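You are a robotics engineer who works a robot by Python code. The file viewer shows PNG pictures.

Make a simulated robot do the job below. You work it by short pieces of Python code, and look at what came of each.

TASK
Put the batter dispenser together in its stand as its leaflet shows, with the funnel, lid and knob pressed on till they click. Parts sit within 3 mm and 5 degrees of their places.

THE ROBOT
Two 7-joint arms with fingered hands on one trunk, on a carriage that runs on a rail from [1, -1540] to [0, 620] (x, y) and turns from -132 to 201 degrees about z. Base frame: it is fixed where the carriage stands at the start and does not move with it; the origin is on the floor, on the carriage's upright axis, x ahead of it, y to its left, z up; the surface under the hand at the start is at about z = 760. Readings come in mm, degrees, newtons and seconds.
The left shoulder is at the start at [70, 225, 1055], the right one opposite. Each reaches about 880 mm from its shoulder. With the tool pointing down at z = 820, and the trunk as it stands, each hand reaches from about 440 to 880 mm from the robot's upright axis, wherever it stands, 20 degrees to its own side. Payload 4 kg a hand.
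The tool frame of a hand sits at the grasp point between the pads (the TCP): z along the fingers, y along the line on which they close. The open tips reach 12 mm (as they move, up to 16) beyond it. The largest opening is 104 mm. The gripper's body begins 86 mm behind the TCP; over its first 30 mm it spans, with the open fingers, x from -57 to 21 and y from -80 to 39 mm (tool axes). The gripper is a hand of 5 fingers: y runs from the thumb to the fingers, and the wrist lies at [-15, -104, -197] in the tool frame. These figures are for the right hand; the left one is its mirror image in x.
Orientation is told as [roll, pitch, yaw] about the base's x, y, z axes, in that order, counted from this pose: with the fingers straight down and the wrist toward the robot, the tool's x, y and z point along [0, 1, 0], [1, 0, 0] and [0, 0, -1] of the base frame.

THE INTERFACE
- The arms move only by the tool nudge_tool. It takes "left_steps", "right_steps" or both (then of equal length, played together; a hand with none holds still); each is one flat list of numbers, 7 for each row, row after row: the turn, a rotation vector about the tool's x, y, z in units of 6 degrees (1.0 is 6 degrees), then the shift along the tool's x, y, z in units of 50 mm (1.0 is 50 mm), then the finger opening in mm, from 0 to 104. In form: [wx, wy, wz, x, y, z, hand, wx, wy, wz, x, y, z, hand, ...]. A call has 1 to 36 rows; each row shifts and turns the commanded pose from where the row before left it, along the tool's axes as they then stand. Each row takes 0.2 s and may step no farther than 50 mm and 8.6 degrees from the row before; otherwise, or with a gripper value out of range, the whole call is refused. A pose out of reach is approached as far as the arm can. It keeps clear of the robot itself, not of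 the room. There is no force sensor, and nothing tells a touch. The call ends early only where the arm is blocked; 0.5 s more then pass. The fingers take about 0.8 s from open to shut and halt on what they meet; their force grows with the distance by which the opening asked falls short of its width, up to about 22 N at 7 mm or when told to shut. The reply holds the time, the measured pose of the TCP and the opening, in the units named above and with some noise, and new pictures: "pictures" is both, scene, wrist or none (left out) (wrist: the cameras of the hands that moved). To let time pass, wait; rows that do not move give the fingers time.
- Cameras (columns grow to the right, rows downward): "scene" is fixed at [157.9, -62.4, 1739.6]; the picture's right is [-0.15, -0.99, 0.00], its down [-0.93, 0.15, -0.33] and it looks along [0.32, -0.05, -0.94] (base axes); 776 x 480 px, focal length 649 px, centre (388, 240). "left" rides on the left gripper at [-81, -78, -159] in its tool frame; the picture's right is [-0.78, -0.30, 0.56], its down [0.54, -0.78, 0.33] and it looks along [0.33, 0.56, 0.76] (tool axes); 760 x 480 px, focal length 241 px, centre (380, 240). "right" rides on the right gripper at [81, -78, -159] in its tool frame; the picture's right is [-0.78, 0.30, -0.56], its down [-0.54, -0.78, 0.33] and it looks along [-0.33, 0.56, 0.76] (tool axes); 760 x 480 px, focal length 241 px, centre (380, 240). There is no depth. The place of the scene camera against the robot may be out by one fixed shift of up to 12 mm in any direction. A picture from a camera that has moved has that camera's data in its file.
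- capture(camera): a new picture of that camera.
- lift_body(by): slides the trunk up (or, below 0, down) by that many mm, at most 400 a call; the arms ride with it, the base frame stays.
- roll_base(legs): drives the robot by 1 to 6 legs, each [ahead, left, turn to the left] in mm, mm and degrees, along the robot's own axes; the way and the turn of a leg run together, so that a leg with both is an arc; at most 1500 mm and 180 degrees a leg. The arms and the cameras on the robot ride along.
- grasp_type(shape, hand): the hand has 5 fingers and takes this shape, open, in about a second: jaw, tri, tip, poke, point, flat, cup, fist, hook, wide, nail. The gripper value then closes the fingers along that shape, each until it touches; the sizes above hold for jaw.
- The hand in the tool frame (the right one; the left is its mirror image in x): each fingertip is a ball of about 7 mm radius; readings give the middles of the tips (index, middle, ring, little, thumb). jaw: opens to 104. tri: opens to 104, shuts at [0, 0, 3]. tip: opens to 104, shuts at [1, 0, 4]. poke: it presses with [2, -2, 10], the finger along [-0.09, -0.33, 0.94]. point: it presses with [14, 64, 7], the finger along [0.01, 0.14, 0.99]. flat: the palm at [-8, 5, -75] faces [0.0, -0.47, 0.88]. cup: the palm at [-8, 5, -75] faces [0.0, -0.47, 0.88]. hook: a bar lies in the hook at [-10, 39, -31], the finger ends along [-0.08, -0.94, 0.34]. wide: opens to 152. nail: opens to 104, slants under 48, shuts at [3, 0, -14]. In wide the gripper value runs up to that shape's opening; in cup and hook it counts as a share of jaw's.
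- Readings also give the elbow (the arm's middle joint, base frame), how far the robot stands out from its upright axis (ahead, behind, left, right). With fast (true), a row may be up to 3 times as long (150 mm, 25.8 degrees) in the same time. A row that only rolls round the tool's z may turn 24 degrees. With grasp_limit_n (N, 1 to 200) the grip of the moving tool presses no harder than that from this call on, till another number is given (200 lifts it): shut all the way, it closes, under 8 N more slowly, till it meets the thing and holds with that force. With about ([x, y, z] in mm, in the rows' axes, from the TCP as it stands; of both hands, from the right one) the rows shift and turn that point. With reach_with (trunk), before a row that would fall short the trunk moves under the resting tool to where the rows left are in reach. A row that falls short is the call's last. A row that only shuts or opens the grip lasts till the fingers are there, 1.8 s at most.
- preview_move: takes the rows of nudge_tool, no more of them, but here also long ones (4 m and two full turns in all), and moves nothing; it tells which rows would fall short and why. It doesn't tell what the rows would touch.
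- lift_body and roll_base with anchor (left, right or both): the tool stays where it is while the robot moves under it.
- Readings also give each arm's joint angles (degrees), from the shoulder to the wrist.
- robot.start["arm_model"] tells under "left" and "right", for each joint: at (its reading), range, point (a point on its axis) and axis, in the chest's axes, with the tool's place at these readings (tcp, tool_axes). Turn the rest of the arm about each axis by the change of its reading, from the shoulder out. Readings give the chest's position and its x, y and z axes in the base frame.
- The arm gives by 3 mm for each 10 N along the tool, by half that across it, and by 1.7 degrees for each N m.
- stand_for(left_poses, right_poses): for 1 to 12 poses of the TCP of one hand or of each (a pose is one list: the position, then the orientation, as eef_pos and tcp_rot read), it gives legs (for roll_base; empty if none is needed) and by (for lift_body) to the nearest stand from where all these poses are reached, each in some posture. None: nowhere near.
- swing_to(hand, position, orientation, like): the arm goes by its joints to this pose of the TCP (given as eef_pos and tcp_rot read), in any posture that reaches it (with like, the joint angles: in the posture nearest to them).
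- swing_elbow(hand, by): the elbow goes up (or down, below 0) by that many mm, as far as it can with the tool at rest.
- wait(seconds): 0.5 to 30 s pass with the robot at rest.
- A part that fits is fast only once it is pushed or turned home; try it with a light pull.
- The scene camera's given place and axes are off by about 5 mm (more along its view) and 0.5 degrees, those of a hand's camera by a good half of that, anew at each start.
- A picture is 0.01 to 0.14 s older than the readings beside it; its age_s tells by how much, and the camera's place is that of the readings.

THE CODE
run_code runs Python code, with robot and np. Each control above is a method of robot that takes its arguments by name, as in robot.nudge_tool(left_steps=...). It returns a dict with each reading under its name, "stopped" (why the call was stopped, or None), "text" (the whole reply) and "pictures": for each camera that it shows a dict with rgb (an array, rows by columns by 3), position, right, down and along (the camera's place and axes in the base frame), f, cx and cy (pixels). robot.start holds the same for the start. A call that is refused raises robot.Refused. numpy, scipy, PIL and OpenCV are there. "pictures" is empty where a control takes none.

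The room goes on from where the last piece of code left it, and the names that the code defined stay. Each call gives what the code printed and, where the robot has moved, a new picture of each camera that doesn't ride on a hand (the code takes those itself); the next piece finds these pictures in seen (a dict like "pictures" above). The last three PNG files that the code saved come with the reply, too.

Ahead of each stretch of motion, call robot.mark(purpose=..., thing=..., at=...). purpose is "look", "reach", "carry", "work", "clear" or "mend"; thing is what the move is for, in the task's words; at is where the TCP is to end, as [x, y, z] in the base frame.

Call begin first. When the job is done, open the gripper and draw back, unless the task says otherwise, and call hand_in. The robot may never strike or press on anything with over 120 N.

Request:
begin()

```text
The code runs in /workdir/runs/start0.
time: 0.0
left_eef_pos: [598.8, 181.2, 1077.7]
left_tcp_rot: [-0.1, 0.0, 0.1]
left_width: 103.8
left_shape: jaw
left_fingertips: [[-6.1, 57.1, 2.5], [11.4, 59.4, 3.9], [27.4, 60.3, -0.5], [42.8, 57.6, -18.7], [0.2, -59.0, 1.8]]
left_joint angles: [102.4, 39.7, -68.6, 94.2, 71.6, -96.2, 50.1]
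left_elbow: [332.9, 425.4, 1116.1]
right_eef_pos: [547.2, -329.7, 1010.9]
right_tcp_rot: [0.0, 0.0, 0.0]
right_width: 103.6
right_shape: jaw
right_fingertips: [[6.5, 57.7, 3.0], [-11.1, 59.4, 4.6], [-27.6, 59.2, -0.2], [-42.7, 57.2, -18.5], [-0.1, -58.7, 2.0]]
right_joint angles: [69.7, 57.6, -34.3, 108.3, -114.8, 100.7, -145.9]
right_elbow: [256.4, -509.5, 1004.1]
trunk travel left (down, up): [-550.0, 390.0]
robot x, y, heading: [1.1, 1.0, 0.2]
stands out: [675.0, 228.0, 840.0, 1760.0]
chest position: [0.1, 0.7, 1055.3]
chest axes: [[1.0, 0.0, 0.0], [0.0, 1.0, 0.0], [0.0, 0.0, 1.0]]
at 0 s; pictures: scene
```

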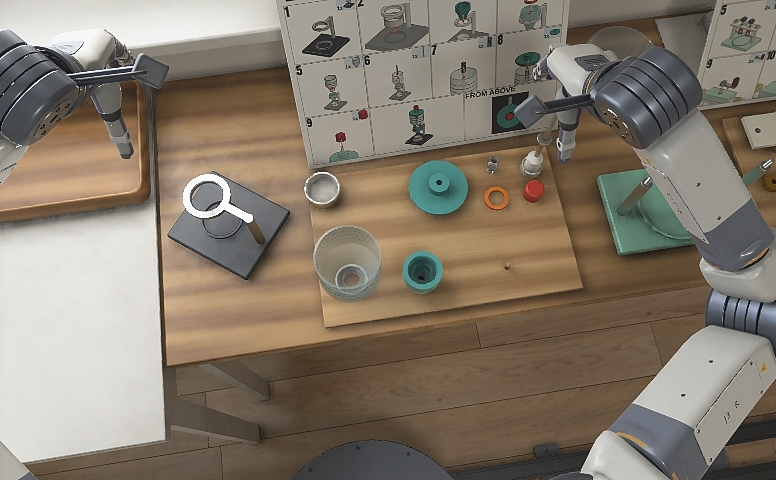

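```python
import numpy as np, cv2, os
from PIL import Image
print(robot.start.keys())
print(robot.start['pictures'].keys())
print(robot.start['arm_model'])
P={}
for c in ['scene','left','right']:
    r=robot.capture(camera=c)
    p=r['pictures'][c]
    P[c]=p
    print(c,{k:(np.round(v,3) if k!='rgb' else v.shape) for k,v in p.items() if not isinstance(v,str)})
def save(img,name,s=1,box=None):
    a=img
    if box is not None:
        a=a[box[1]:box[3],box[0]:box[2]]
    if s!=1:
        a=cv2.resize(a,None,fx=s,fy=s,interpolation=cv2.INTER_CUBIC)
    Image.fromarray(a).save(name)
save(P['scene']['rgb'],'a.png',4,(270,0,590,180))
save(P['left']['rgb'],'l.png',2)
save(P['right']['rgb'],'r.png',2)
print(os.getcwd())
```

```text
dict_keys(['stopped', 'text', 'time', 'left_eef_pos', 'left_tcp_rot', 'left_width', 'left_shape', 'left_fingertips', 'left_joint angles', 'left_elbow', 'right_eef_pos', 'right_tcp_rot', 'right_width', 'right_shape', 'right_fingertips', 'right_joint angles', 'right_elbow', 'trunk travel left (down, up)', 'robot x, y, heading', 'stands out', 'chest position', 'chest axes', 'pictures', 'arm_model'])
dict_keys(['scene', 'right', 'left'])
{'left': {'at': [102.35, 39.68, -68.62, 94.25, 71.61, -96.15, 50.11], 'range': [[-66.0, 170.0], [-23.0, 147.0], [-147.0, 147.0], [2.0, 144.0], [-164.0, 164.0], [-115.0, 115.0], [-172.0, 172.0]], 'point': [[70.0, 155.0, 0.0], [70.0, 225.0, 0.0], [146.7, 290.1, 16.8], [335.6, 427.8, 65.6], [397.0, 361.4, 117.8], [494.0, 195.6, 220.0], [527.1, 195.6, 176.1]], 'axis': [[0.0, -1.0, 0.0], [-0.2139, 0.0, 0.9769], [-0.7518, -0.6385, -0.1646], [0.4266, -0.2806, -0.8598], [-0.4458, 0.7619, -0.4698], [-0.6122, -0.6424, -0.4609], [-0.6015, 0.0, 0.7989]], 'slides': [False, False, False, False, False, False, False], 'tcp': [598.4, 180.6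, 22.7], 'tool_axes': [[-0.0012, 1.0, -0.0009], [1.0, 0.0012, -0.0004], [-0.0004, -0.0009, -1.0]]}, 'right': {'at': [69.68, 57.64, -34.26, 108.32, -114.84, 100.67, -145.87], 'range': [[-66.0, 170.0], [-23.0, 147.0], [-147.0, 147.0], [2.0, 144.0], [-164.0, 164.0], [-115.0, 115.0], [-172.0, 172.0]], 'point': [[70.0, -155.0, 0.0], [70.0, -225.0, 0.0], [121.2, -311.2, -19.0], [255.3, -506.2, -51.0], [324.5, -463.9, 14.6], [441.6, -343.8, 153.3], [474.7, -343.8, 109.3]], 'axis': [[0.0, -1.0, 0.0], [-0.3473, 0.0, -0.9378], [0.5019, -0.8447, -0.1859], [-0.4592, -0.4423, 0.7704], [0.5381, 0.5515, 0.6374], [-0.4486, 0.8276, -0.3374], [0.6016, 0.0004, -0.7988]], 'slides': [False, False, False, False, False, False, False], 'tcp': [546.0, -328.8, -44.0], 'tool_axes': [[-0.0004, 1.0, 0.0001], [1.0, 0.0004, -0.0003], [-0.0003, 0.0001, -1.0]]}}
scene {'position': array([ 157.9,  -62.4, 1739.6]), 'right': array([-0.154, -0.988,  0.   ]), 'down': array([-0.934,  0.146, -0.327]), 'along': array([ 0.323, -0.05 , -0.945]), 'f': np.float64(649.2), 'cx': np.float64(388.0), 'cy': np.float64(240.0), 'age_s': np.float64(0.1), 'rgb': (480, 776, 3)}
left {'position': array([ 519.7,  100.3, 1237.7]), 'right': array([-0.296, -0.776, -0.556]), 'down': array([-0.777,  0.534, -0.332]), 'along': array([ 0.555,  0.334, -0.762]), 'f': np.float64(240.7), 'cx': np.float64(380.0), 'cy': np.float64(240.0), 'age_s': np.float64(0.036), 'rgb': (480, 760, 3)}
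right {'position': array([ 468.5, -247.4, 1170.6]), 'right': array([ 0.298, -0.775,  0.557]), 'down': array([-0.775, -0.537, -0.333]), 'along': array([ 0.557, -0.333, -0.761]), 'f': np.float64(240.7), 'cx': np.float64(380.0), 'cy': np.float64(240.0), 'age_s': np.float64(0.042), 'rgb': (480, 760, 3)}
/workdir/runs/start0
at 0 s; pictures: a.png, l.png, r.png
```

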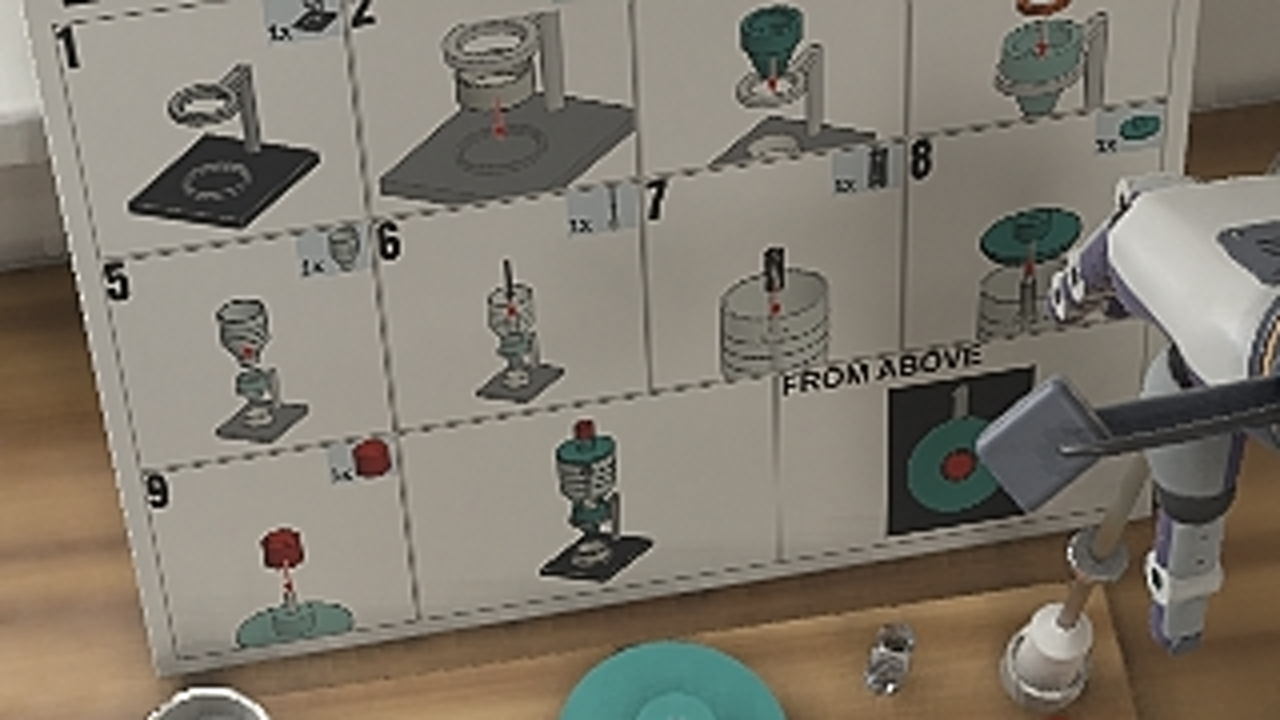

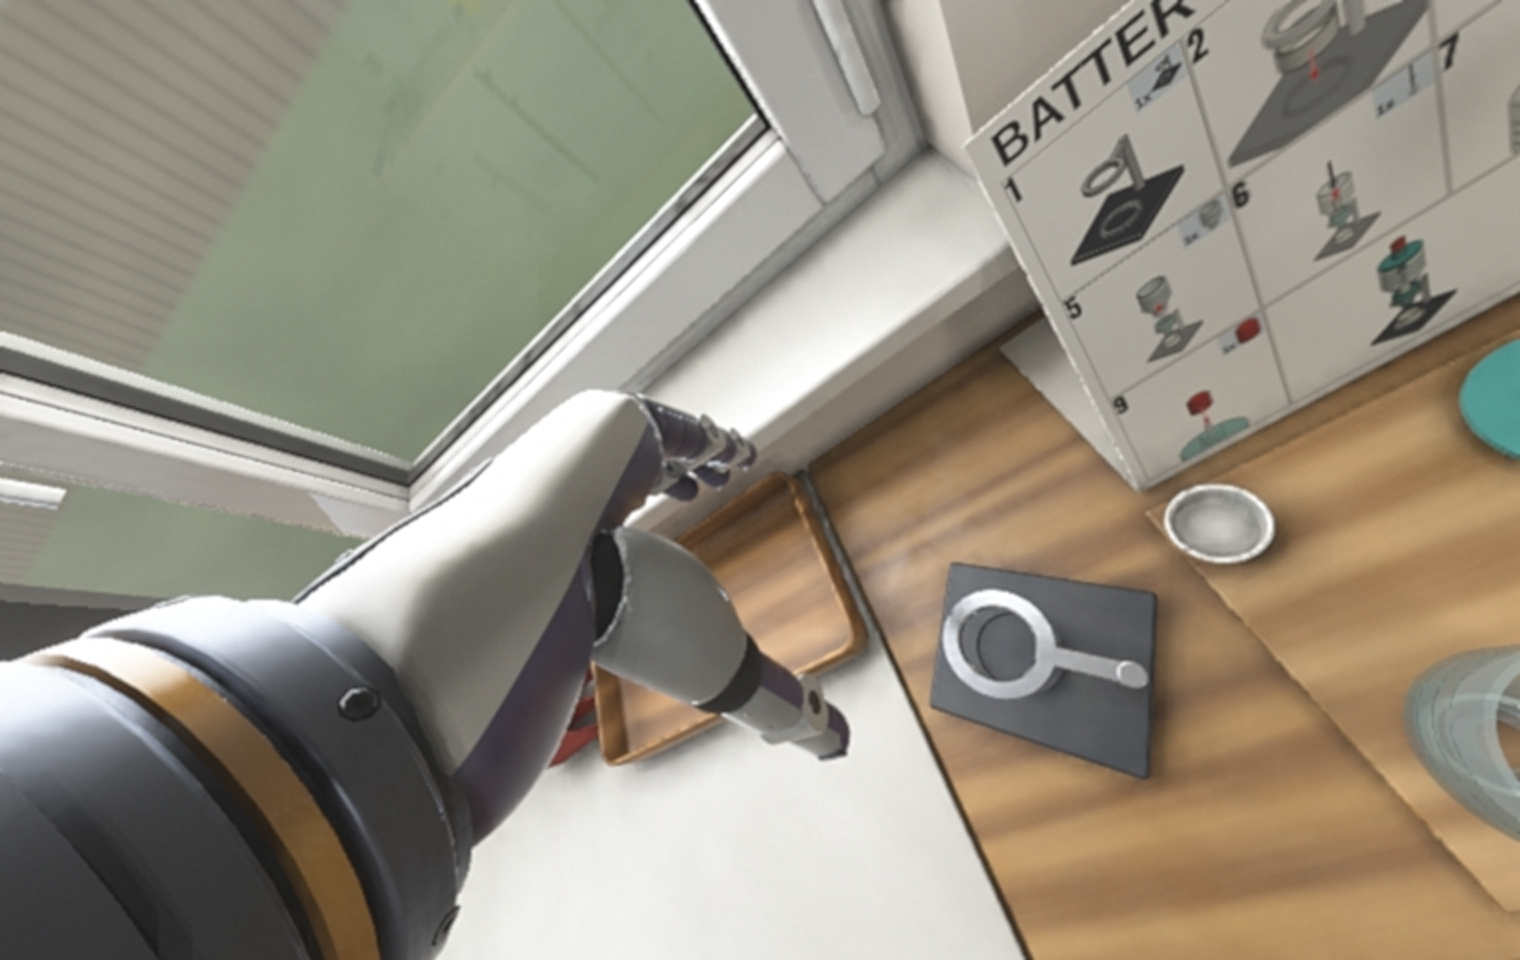

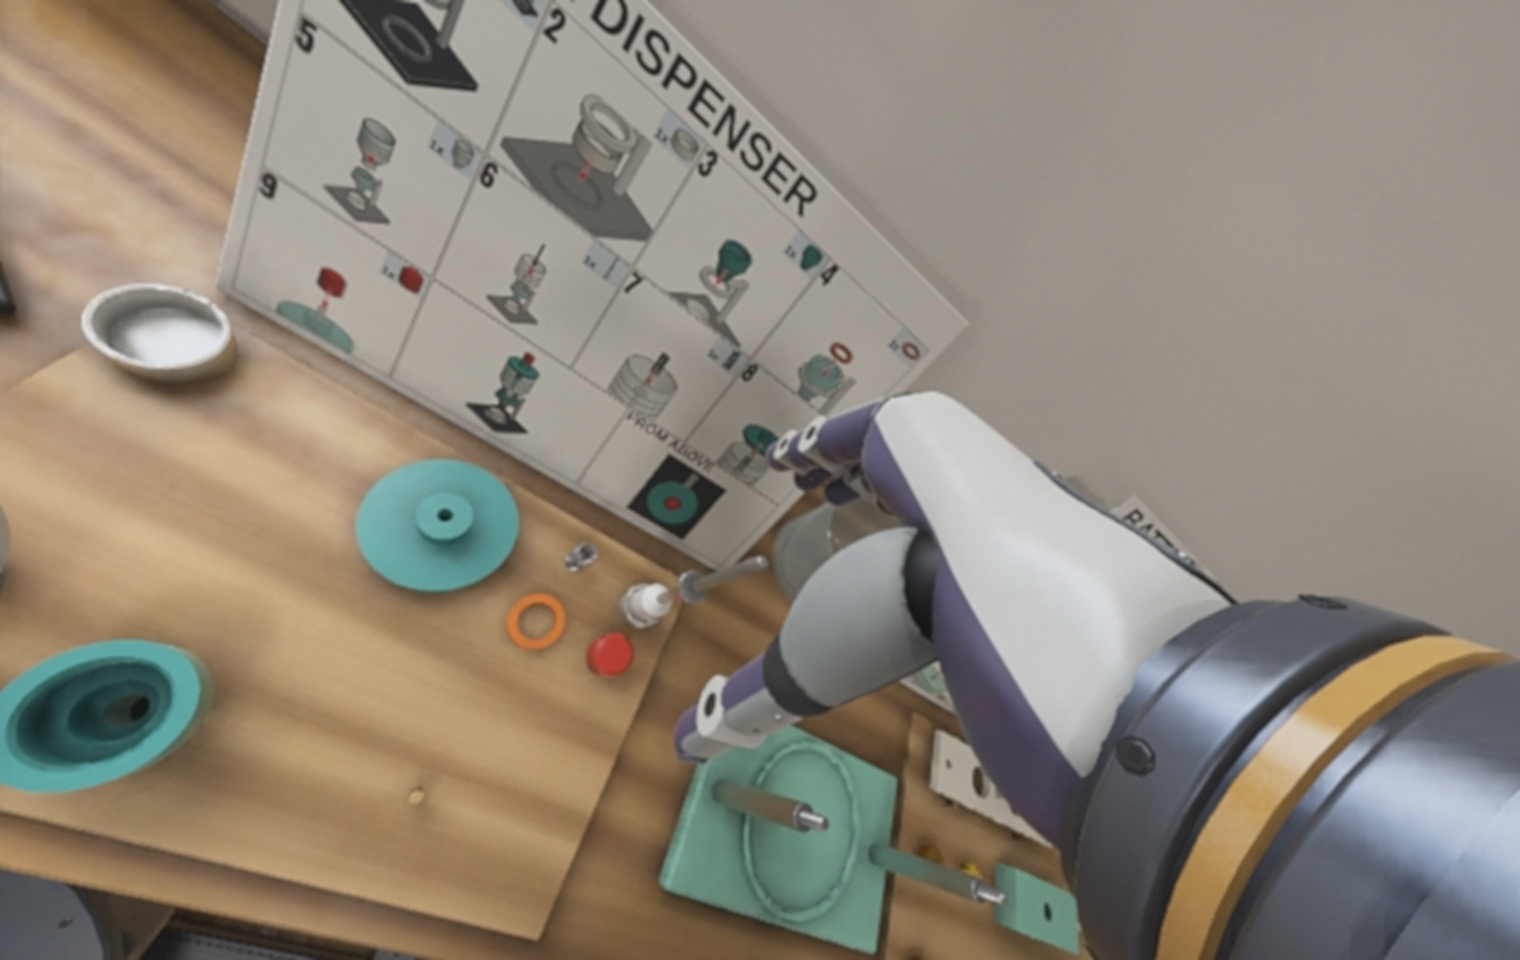

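```python
def avg(c,n=8):
    A=[]
    for i in range(n):
        p=robot.capture(camera=c)['pictures'][c]
        A.append(p)
    q=dict(A[-1])
    q['rgb']=np.clip(np.mean([a['rgb'].astype(float) for a in A],0)+.5,0,255).astype(np.uint8)
    for k in ['position','right','down','along']:
        q[k]=np.mean([a[k] for a in A],0)
    return q
P0={c:avg(c,12) for c in ['scene','left','right']}
for c in P0: print({k:np.round(P0[c][k],4) for k in ['position','right','down','along']})
def crop(p,box,s,name=None,grid=True):
    a=p['rgb'][box[1]:box[3],box[0]:box[2]]
    a=cv2.resize(a,None,fx=s,fy=s,interpolation=cv2.INTER_CUBIC).copy()
    if grid:
        st=10 if (box[2]-box[0])<200 else 20
        for u in range((box[0]//st+1)*st,box[2],st):
            x=int((u-box[0]+.5)*s)
            cv2.line(a,(x,0),(x,8),(255,255,0),1); cv2.putText(a,str(u),(x-12,20),0,.4,(255,255,0),1)
        for v in range((box[1]//st+1)*st,box[3],st):
            y=int((v-box[1]+.5)*s)
            cv2.line(a,(0,y),(8,y),(255,255,0),1); cv2.putText(a,str(v),(10,y+4),0,.4,(255,255,0),1)
    if name: Image.fromarray(a).save(name)
    return a
crop(P0['scene'],(160,150,460,320),5,'a.png')
crop(P0['scene'],(400,110,600,300),6,'b.png')
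crop(P0['right'],(160,200,420,420),5,'c.png');
```

```text
{'position': array([ 157.9,  -62.4, 1739.6]), 'right': array([-0.1544, -0.988 ,  0.    ]), 'down': array([-0.9337,  0.1459, -0.3269]), 'along': array([ 0.323 , -0.0505, -0.945 ])}
{'position': array([ 519.7,  100.3, 1237.7]), 'right': array([-0.2965, -0.7764, -0.5561]), 'down': array([-0.7773,  0.5345, -0.3318]), 'along': array([ 0.5549,  0.3339, -0.762 ])}
{'position': array([ 468.5, -247.4, 1170.6]), 'right': array([ 0.2976, -0.7753,  0.557 ]), 'down': array([-0.7753, -0.5368, -0.3329]), 'along': array([ 0.5571, -0.3328, -0.7608])}
at 0 s; pictures: a.png, b.png, c.png
```

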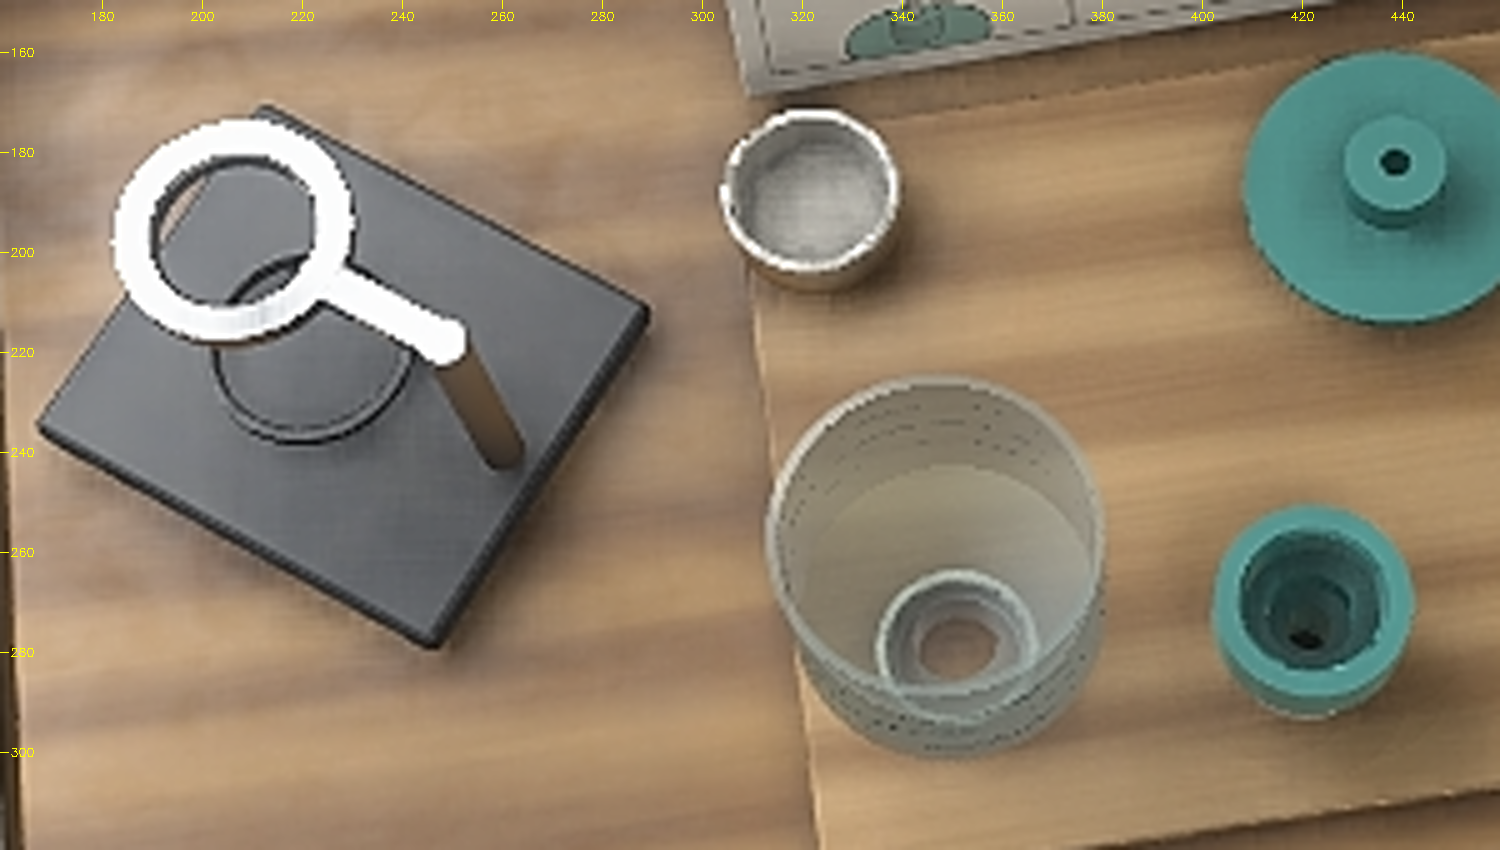

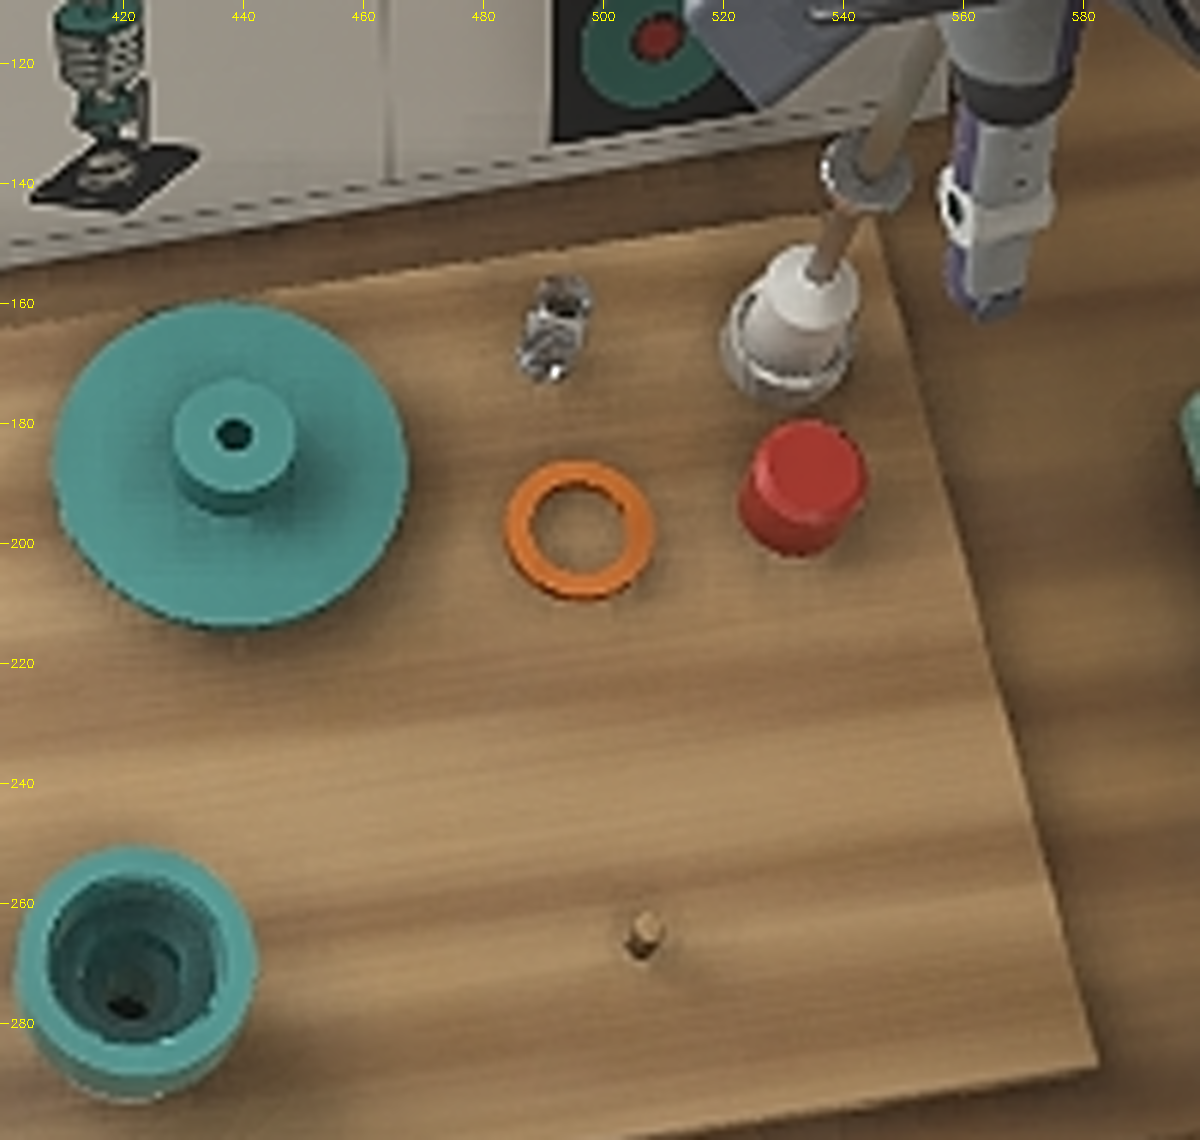

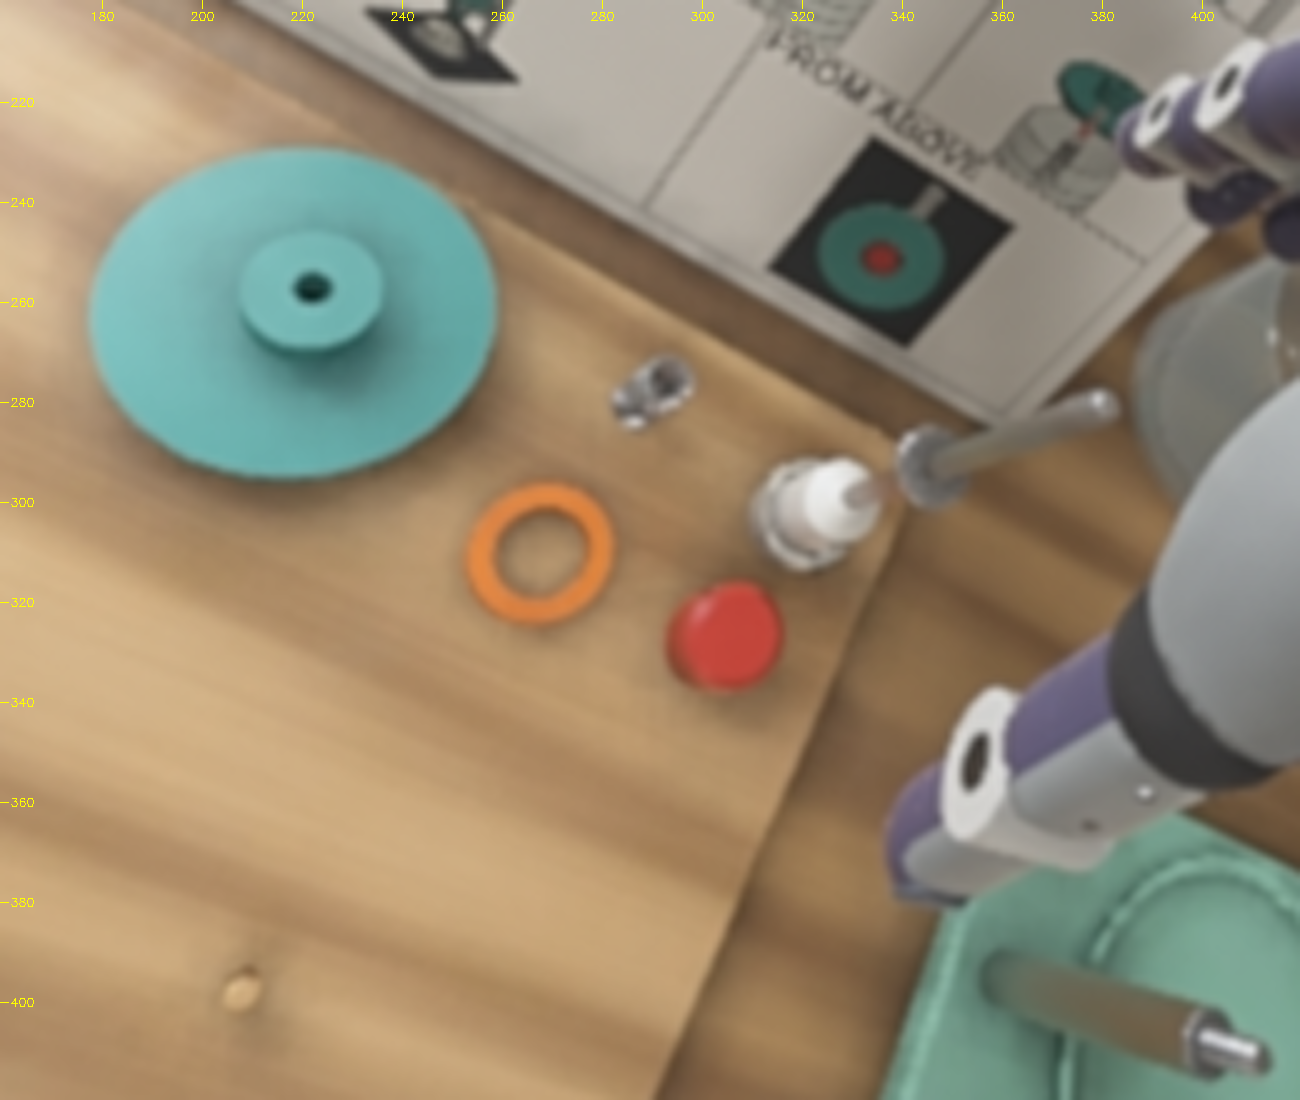

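```python
def ray(p,u,v):
    d=p['along']+p['right']*(u-p['cx'])/p['f']+p['down']*(v-p['cy'])/p['f']
    return d/np.linalg.norm(d)
def hit(p,u,v,z):
    d=ray(p,u,v); return p['position']+d*(z-p['position'][2])/d[2]
def proj(p,X):
    X=np.asarray(X,float)-p['position']
    w=X@p['along']
    return np.stack([p['cx']+p['f']*(X@p['right'])/w,p['cy']+p['f']*(X@p['down'])/w],-1)
def tri(obs):
    A=np.zeros((3,3));b=np.zeros(3)
    for p,u,v in obs:
        d=ray(p,u,v);M=np.eye(3)-np.outer(d,d);A+=M;b+=M@p['position']
    X=np.linalg.solve(A,b)
    return X,[np.round(proj(p,X)-[u,v],1) for p,u,v in obs]
S,L,R=P0['scene'],P0['left'],P0['right']
print('leaflet BL',tri([(S,309,168),(L,571,245),(R,109,145)]))
print('leaflet BR',tri([(S,557,128),(R,361,285)]))
print('lid hole',tri([(S,438.1,181.5),(R,221.5,256.7)]))
print('knob top',tri([(S,534,187),(R,306,326.3)]))
print('gasket',tri([(S,495.7,197),(R,267.2,309.8)]))
print('spring top',tri([(S,493,159),(R,292.5,275)]))
print('peg top',tri([(S,507,263.5),(R,207.5,398)]))
print('board corner',tri([(S,582.5,286.5),(R,269.5,470)]))
print('board corner',tri([(S,544.5,144.5),(R,342,290)]))
print('cup rim',tri([(S,321.3,187.3),(L,609.5,261.5),(R,78,163)]))
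print('ring',tri([(S,206,194.7),(L,499.5,321.5)]))
print('post top',tri([(S,248,217),(L,565.5,336.5)]))
crop(R,(150,0,500,290),4,'a.png')
crop(L,(460,230,660,400),7,'b.png')
crop(R,(0,120,160,420),4,'c.png');
```

```text
leaflet BL (array([637.63193026,  -5.1460109 , 764.91461438]), [array([-0. , -1.2]), array([-0. ,  0.4]), array([-0.5,  0.8])])
leaflet BR (array([ 699.80676221, -468.76481789,  654.69947196]), [array([ 0., -0.]), array([ 0., -0.])])
lid hole (array([ 563.91025489, -204.0879343 ,  804.70829543]), [array([-1. , -1.3]), array([-0.1,  2. ])])
knob top (array([ 536.96913084, -355.40334277,  785.07503138]), [array([-1.7,  0.1]), array([1.5, 1. ])])
gasket (array([ 535.53746461, -294.44910941,  772.86526906]), [array([-1.7, -0.7]), array([1. , 1.7])])
spring top (array([ 586.04133391, -295.29041108,  810.45186042]), [array([-1.4, -1.1]), array([0.5, 1.9])])
peg top (array([ 420.62551226, -286.84452423,  779.2147244 ]), [array([-1.8, -0.3]), array([1.7, 1.7])])
board corner (array([ 369.91340063, -400.14465864,  760.21545919]), [array([-1.3,  0.3]), array([1.5, 0.5])])
board corner (array([ 651.9411334 , -420.51865871,  690.36229293]), [array([-2.4,  0.8]), array([1.9, 0.7])])
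cup rim (array([587.89318879, -21.05362565, 791.44606102]), [array([-0.7, -1. ]), array([0.4, 0. ]), array([-0.2,  1.4])])
ring (array([566.22853107, 142.15271451, 866.90030659]), [array([ 0.1, -0.1]), array([-0.1,  0.1])])
post top (array([524.00208565,  85.84001524, 861.70689205]), [array([-0.1,  0.1]), array([ 0.1, -0.2])])
at 0 s; pictures: a.png, b.png, c.png
```

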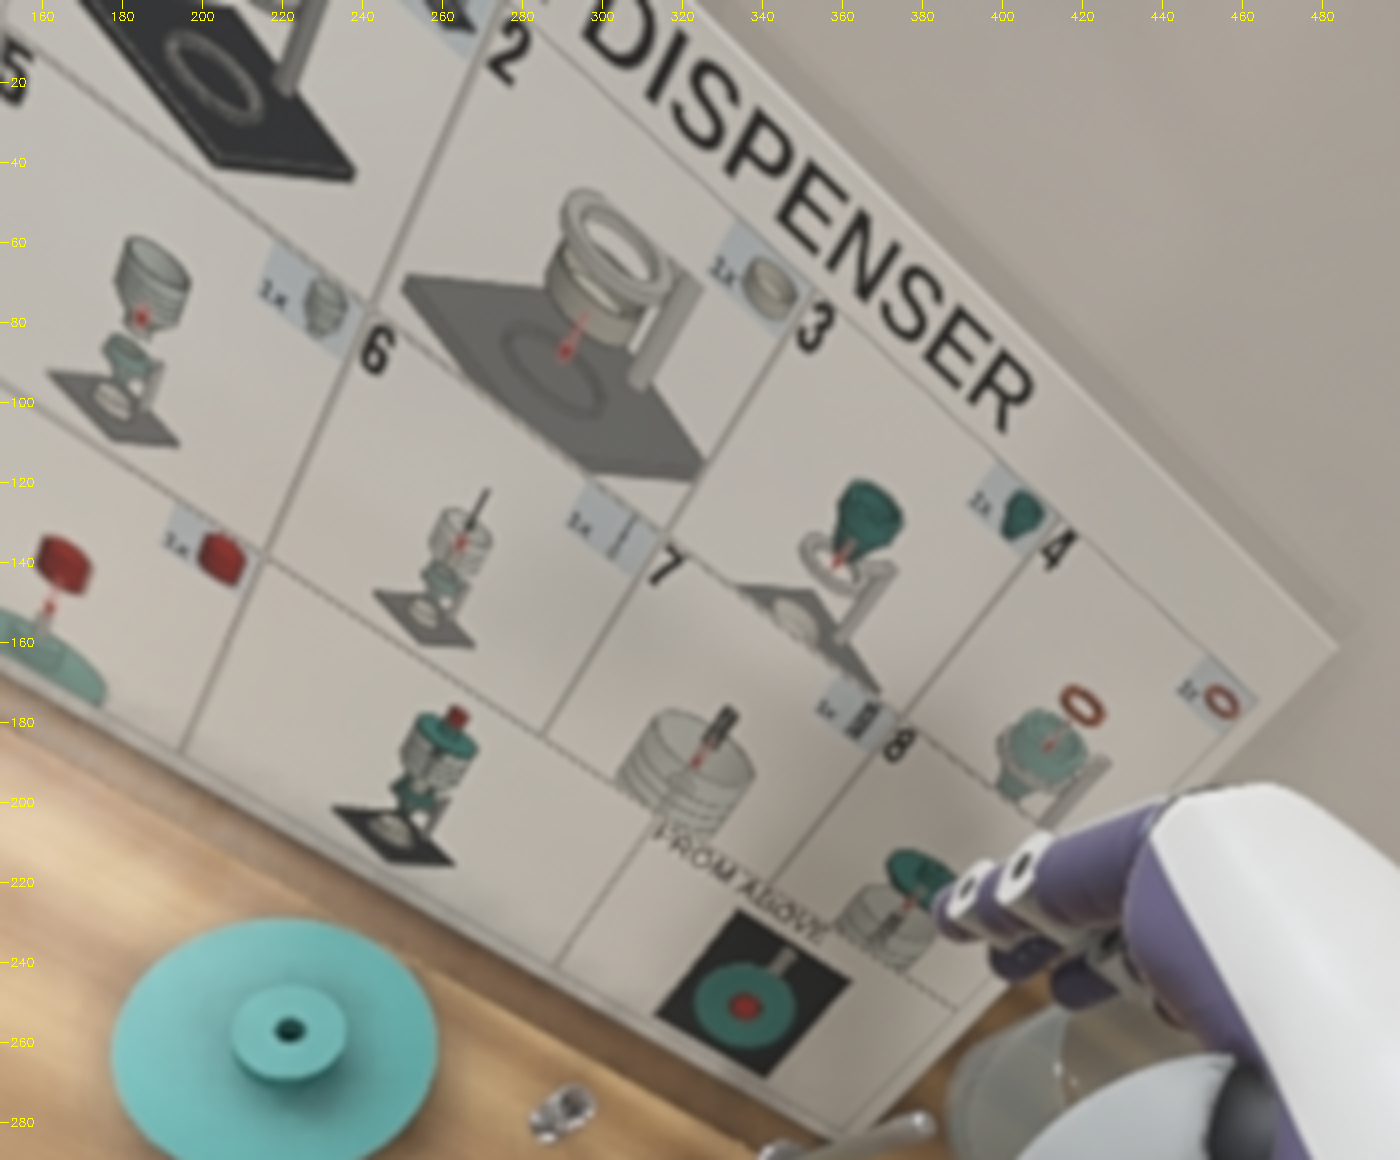

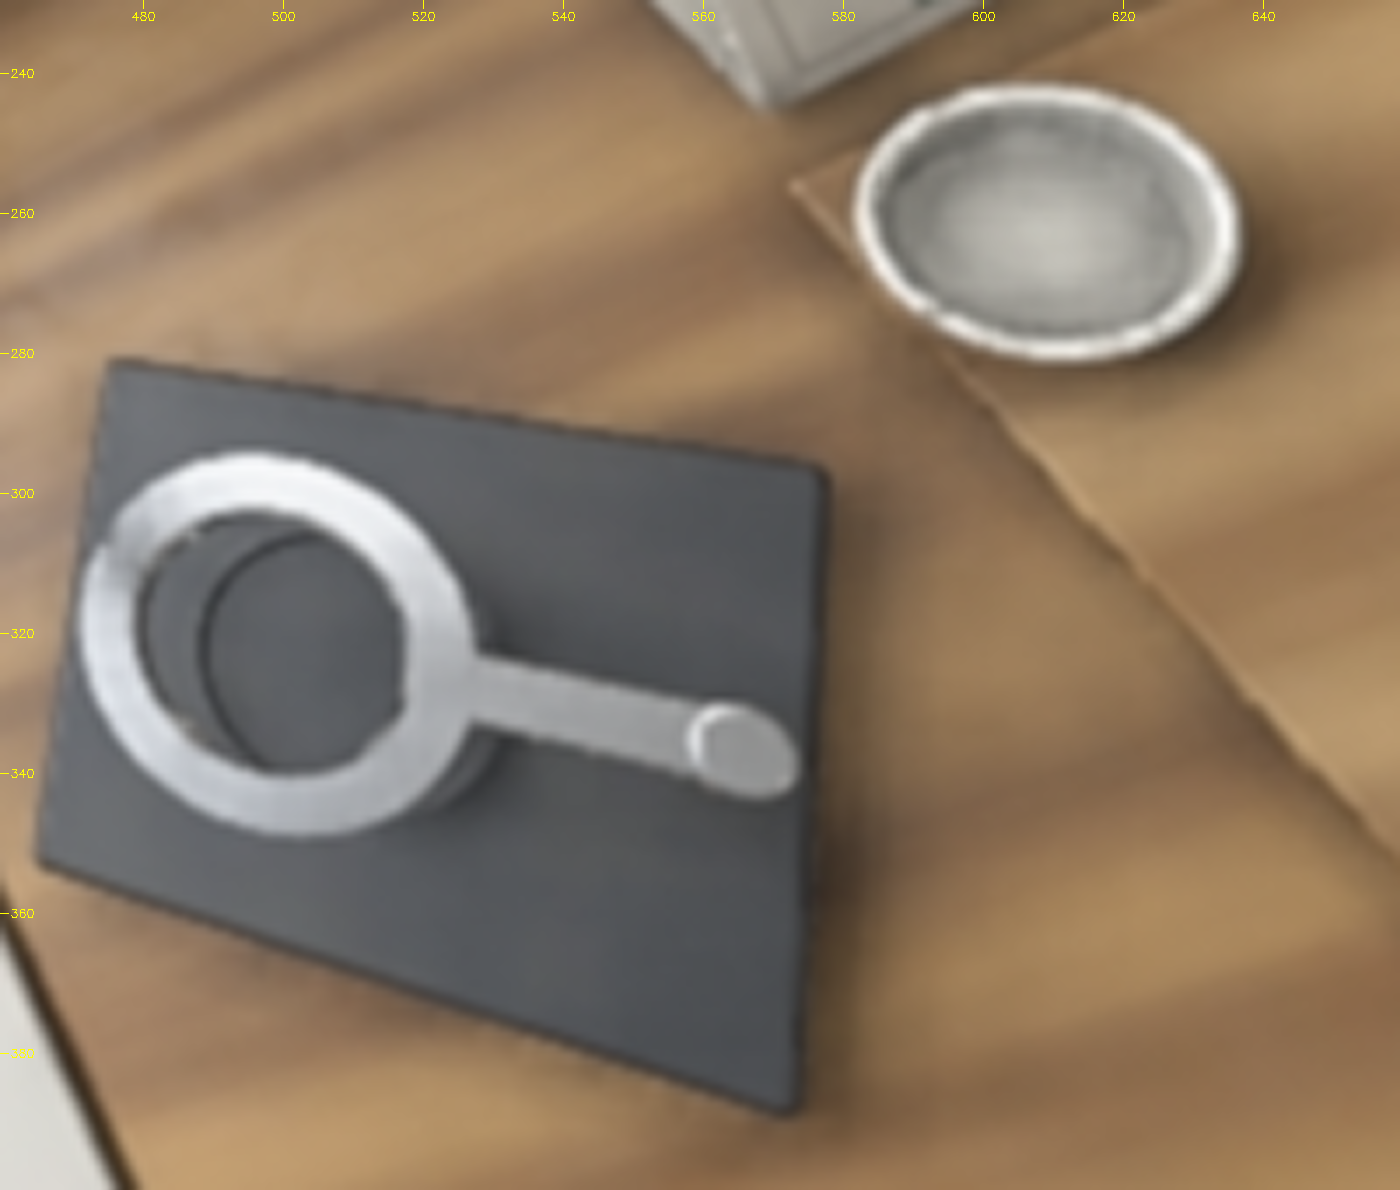

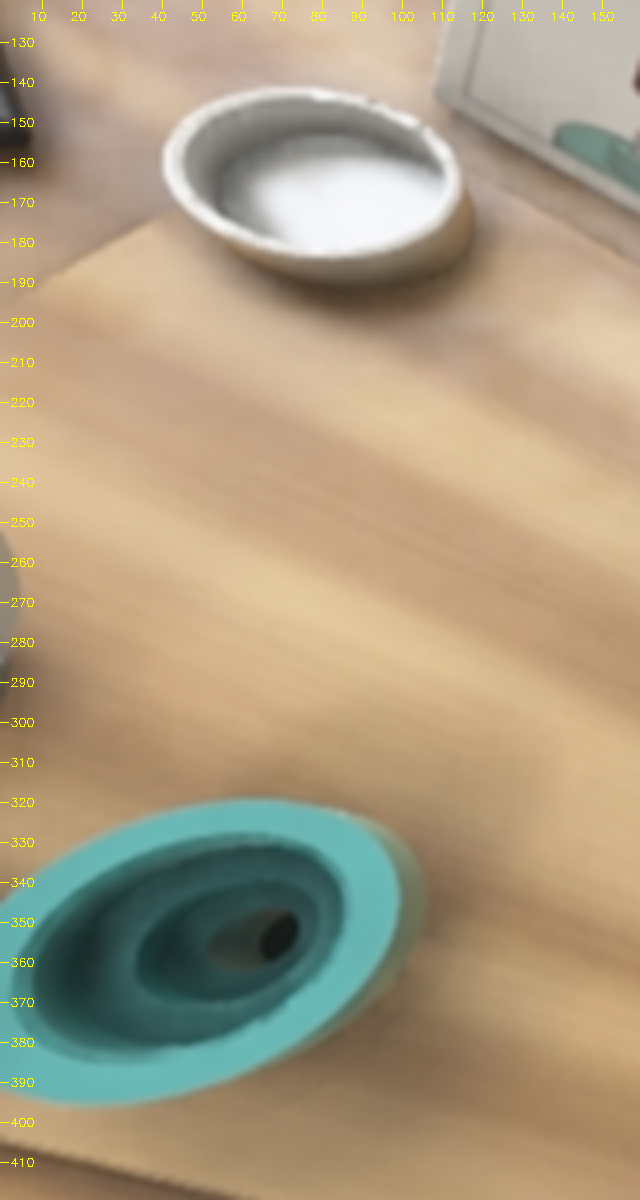

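```python
from scipy.spatial.transform import Rotation as Rot
from scipy.optimize import least_squares
from scipy.ndimage import map_coordinates, gaussian_filter
pts=[tri([(S,309,168),(L,571,245),(R,109,145)])[0],
 tri([(S,340.5,137),(L,600,201.5),(R,165.5,141)])[0],
 tri([(S,363,114.5),(L,623.5,164),(R,205,139)])[0],
 tri([(S,301,70),(L,536.5,153),(R,153,18)])[0],
 tri([(S,366.5,60),(L,620.5,97),(R,244,87)])[0],
 tri([(S,416,107.5),(L,699,122),(R,264,179)])[0]]
pts=np.array(pts);print(pts.round(1))
c=pts.mean(0);n=np.linalg.svd(pts-c)[2][2];print(c,n)
def rect(p,O,e1,e2,W,H,s):
    a,b=np.meshgrid(np.arange(W*s)/s,np.arange(H*s)/s)
    X=O+a[...,None]*e1+b[...,None]*e2
    uv=proj(p,X).astype(np.float32)
    w=(X-p['position'])@p['along']
    uv[w<=0]=-100
    return cv2.remap(p['rgb'],uv[...,0],uv[...,1],cv2.INTER_CUBIC)
n=n*np.sign(-n[0])
e1=np.cross([0,0,1],n);e1/=np.linalg.norm(e1); e1*=np.sign(-e1[1]); e2=np.cross(e1,n); e2*=np.sign(-e2[2])
O=pts[0]-e1*10-e2*310
print(e1,e2)
for k,p in P0.items():
    Image.fromarray(rect(p,O,e1,e2,440,320,3)).save(k+'_leaf.png')
```

```text
[[ 637.6   -5.1  764.9]
 [ 662.7  -62.4  810.1]
 [ 680.9 -102.2  840.5]
 [ 723.7  -17.8  917. ]
 [ 724.9 -117.5  917.5]
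 [ 681.2 -186.7  838. ]]
[685.17174108 -81.96693551 848.00499233] [ 0.87006025  0.01084118 -0.49282616]
[ 0.0124593  -0.99992238  0.        ] [-0.4927879  -0.00614027 -0.87012779]
at 0 s; pictures: scene_leaf.png, left_leaf.png, right_leaf.png
```

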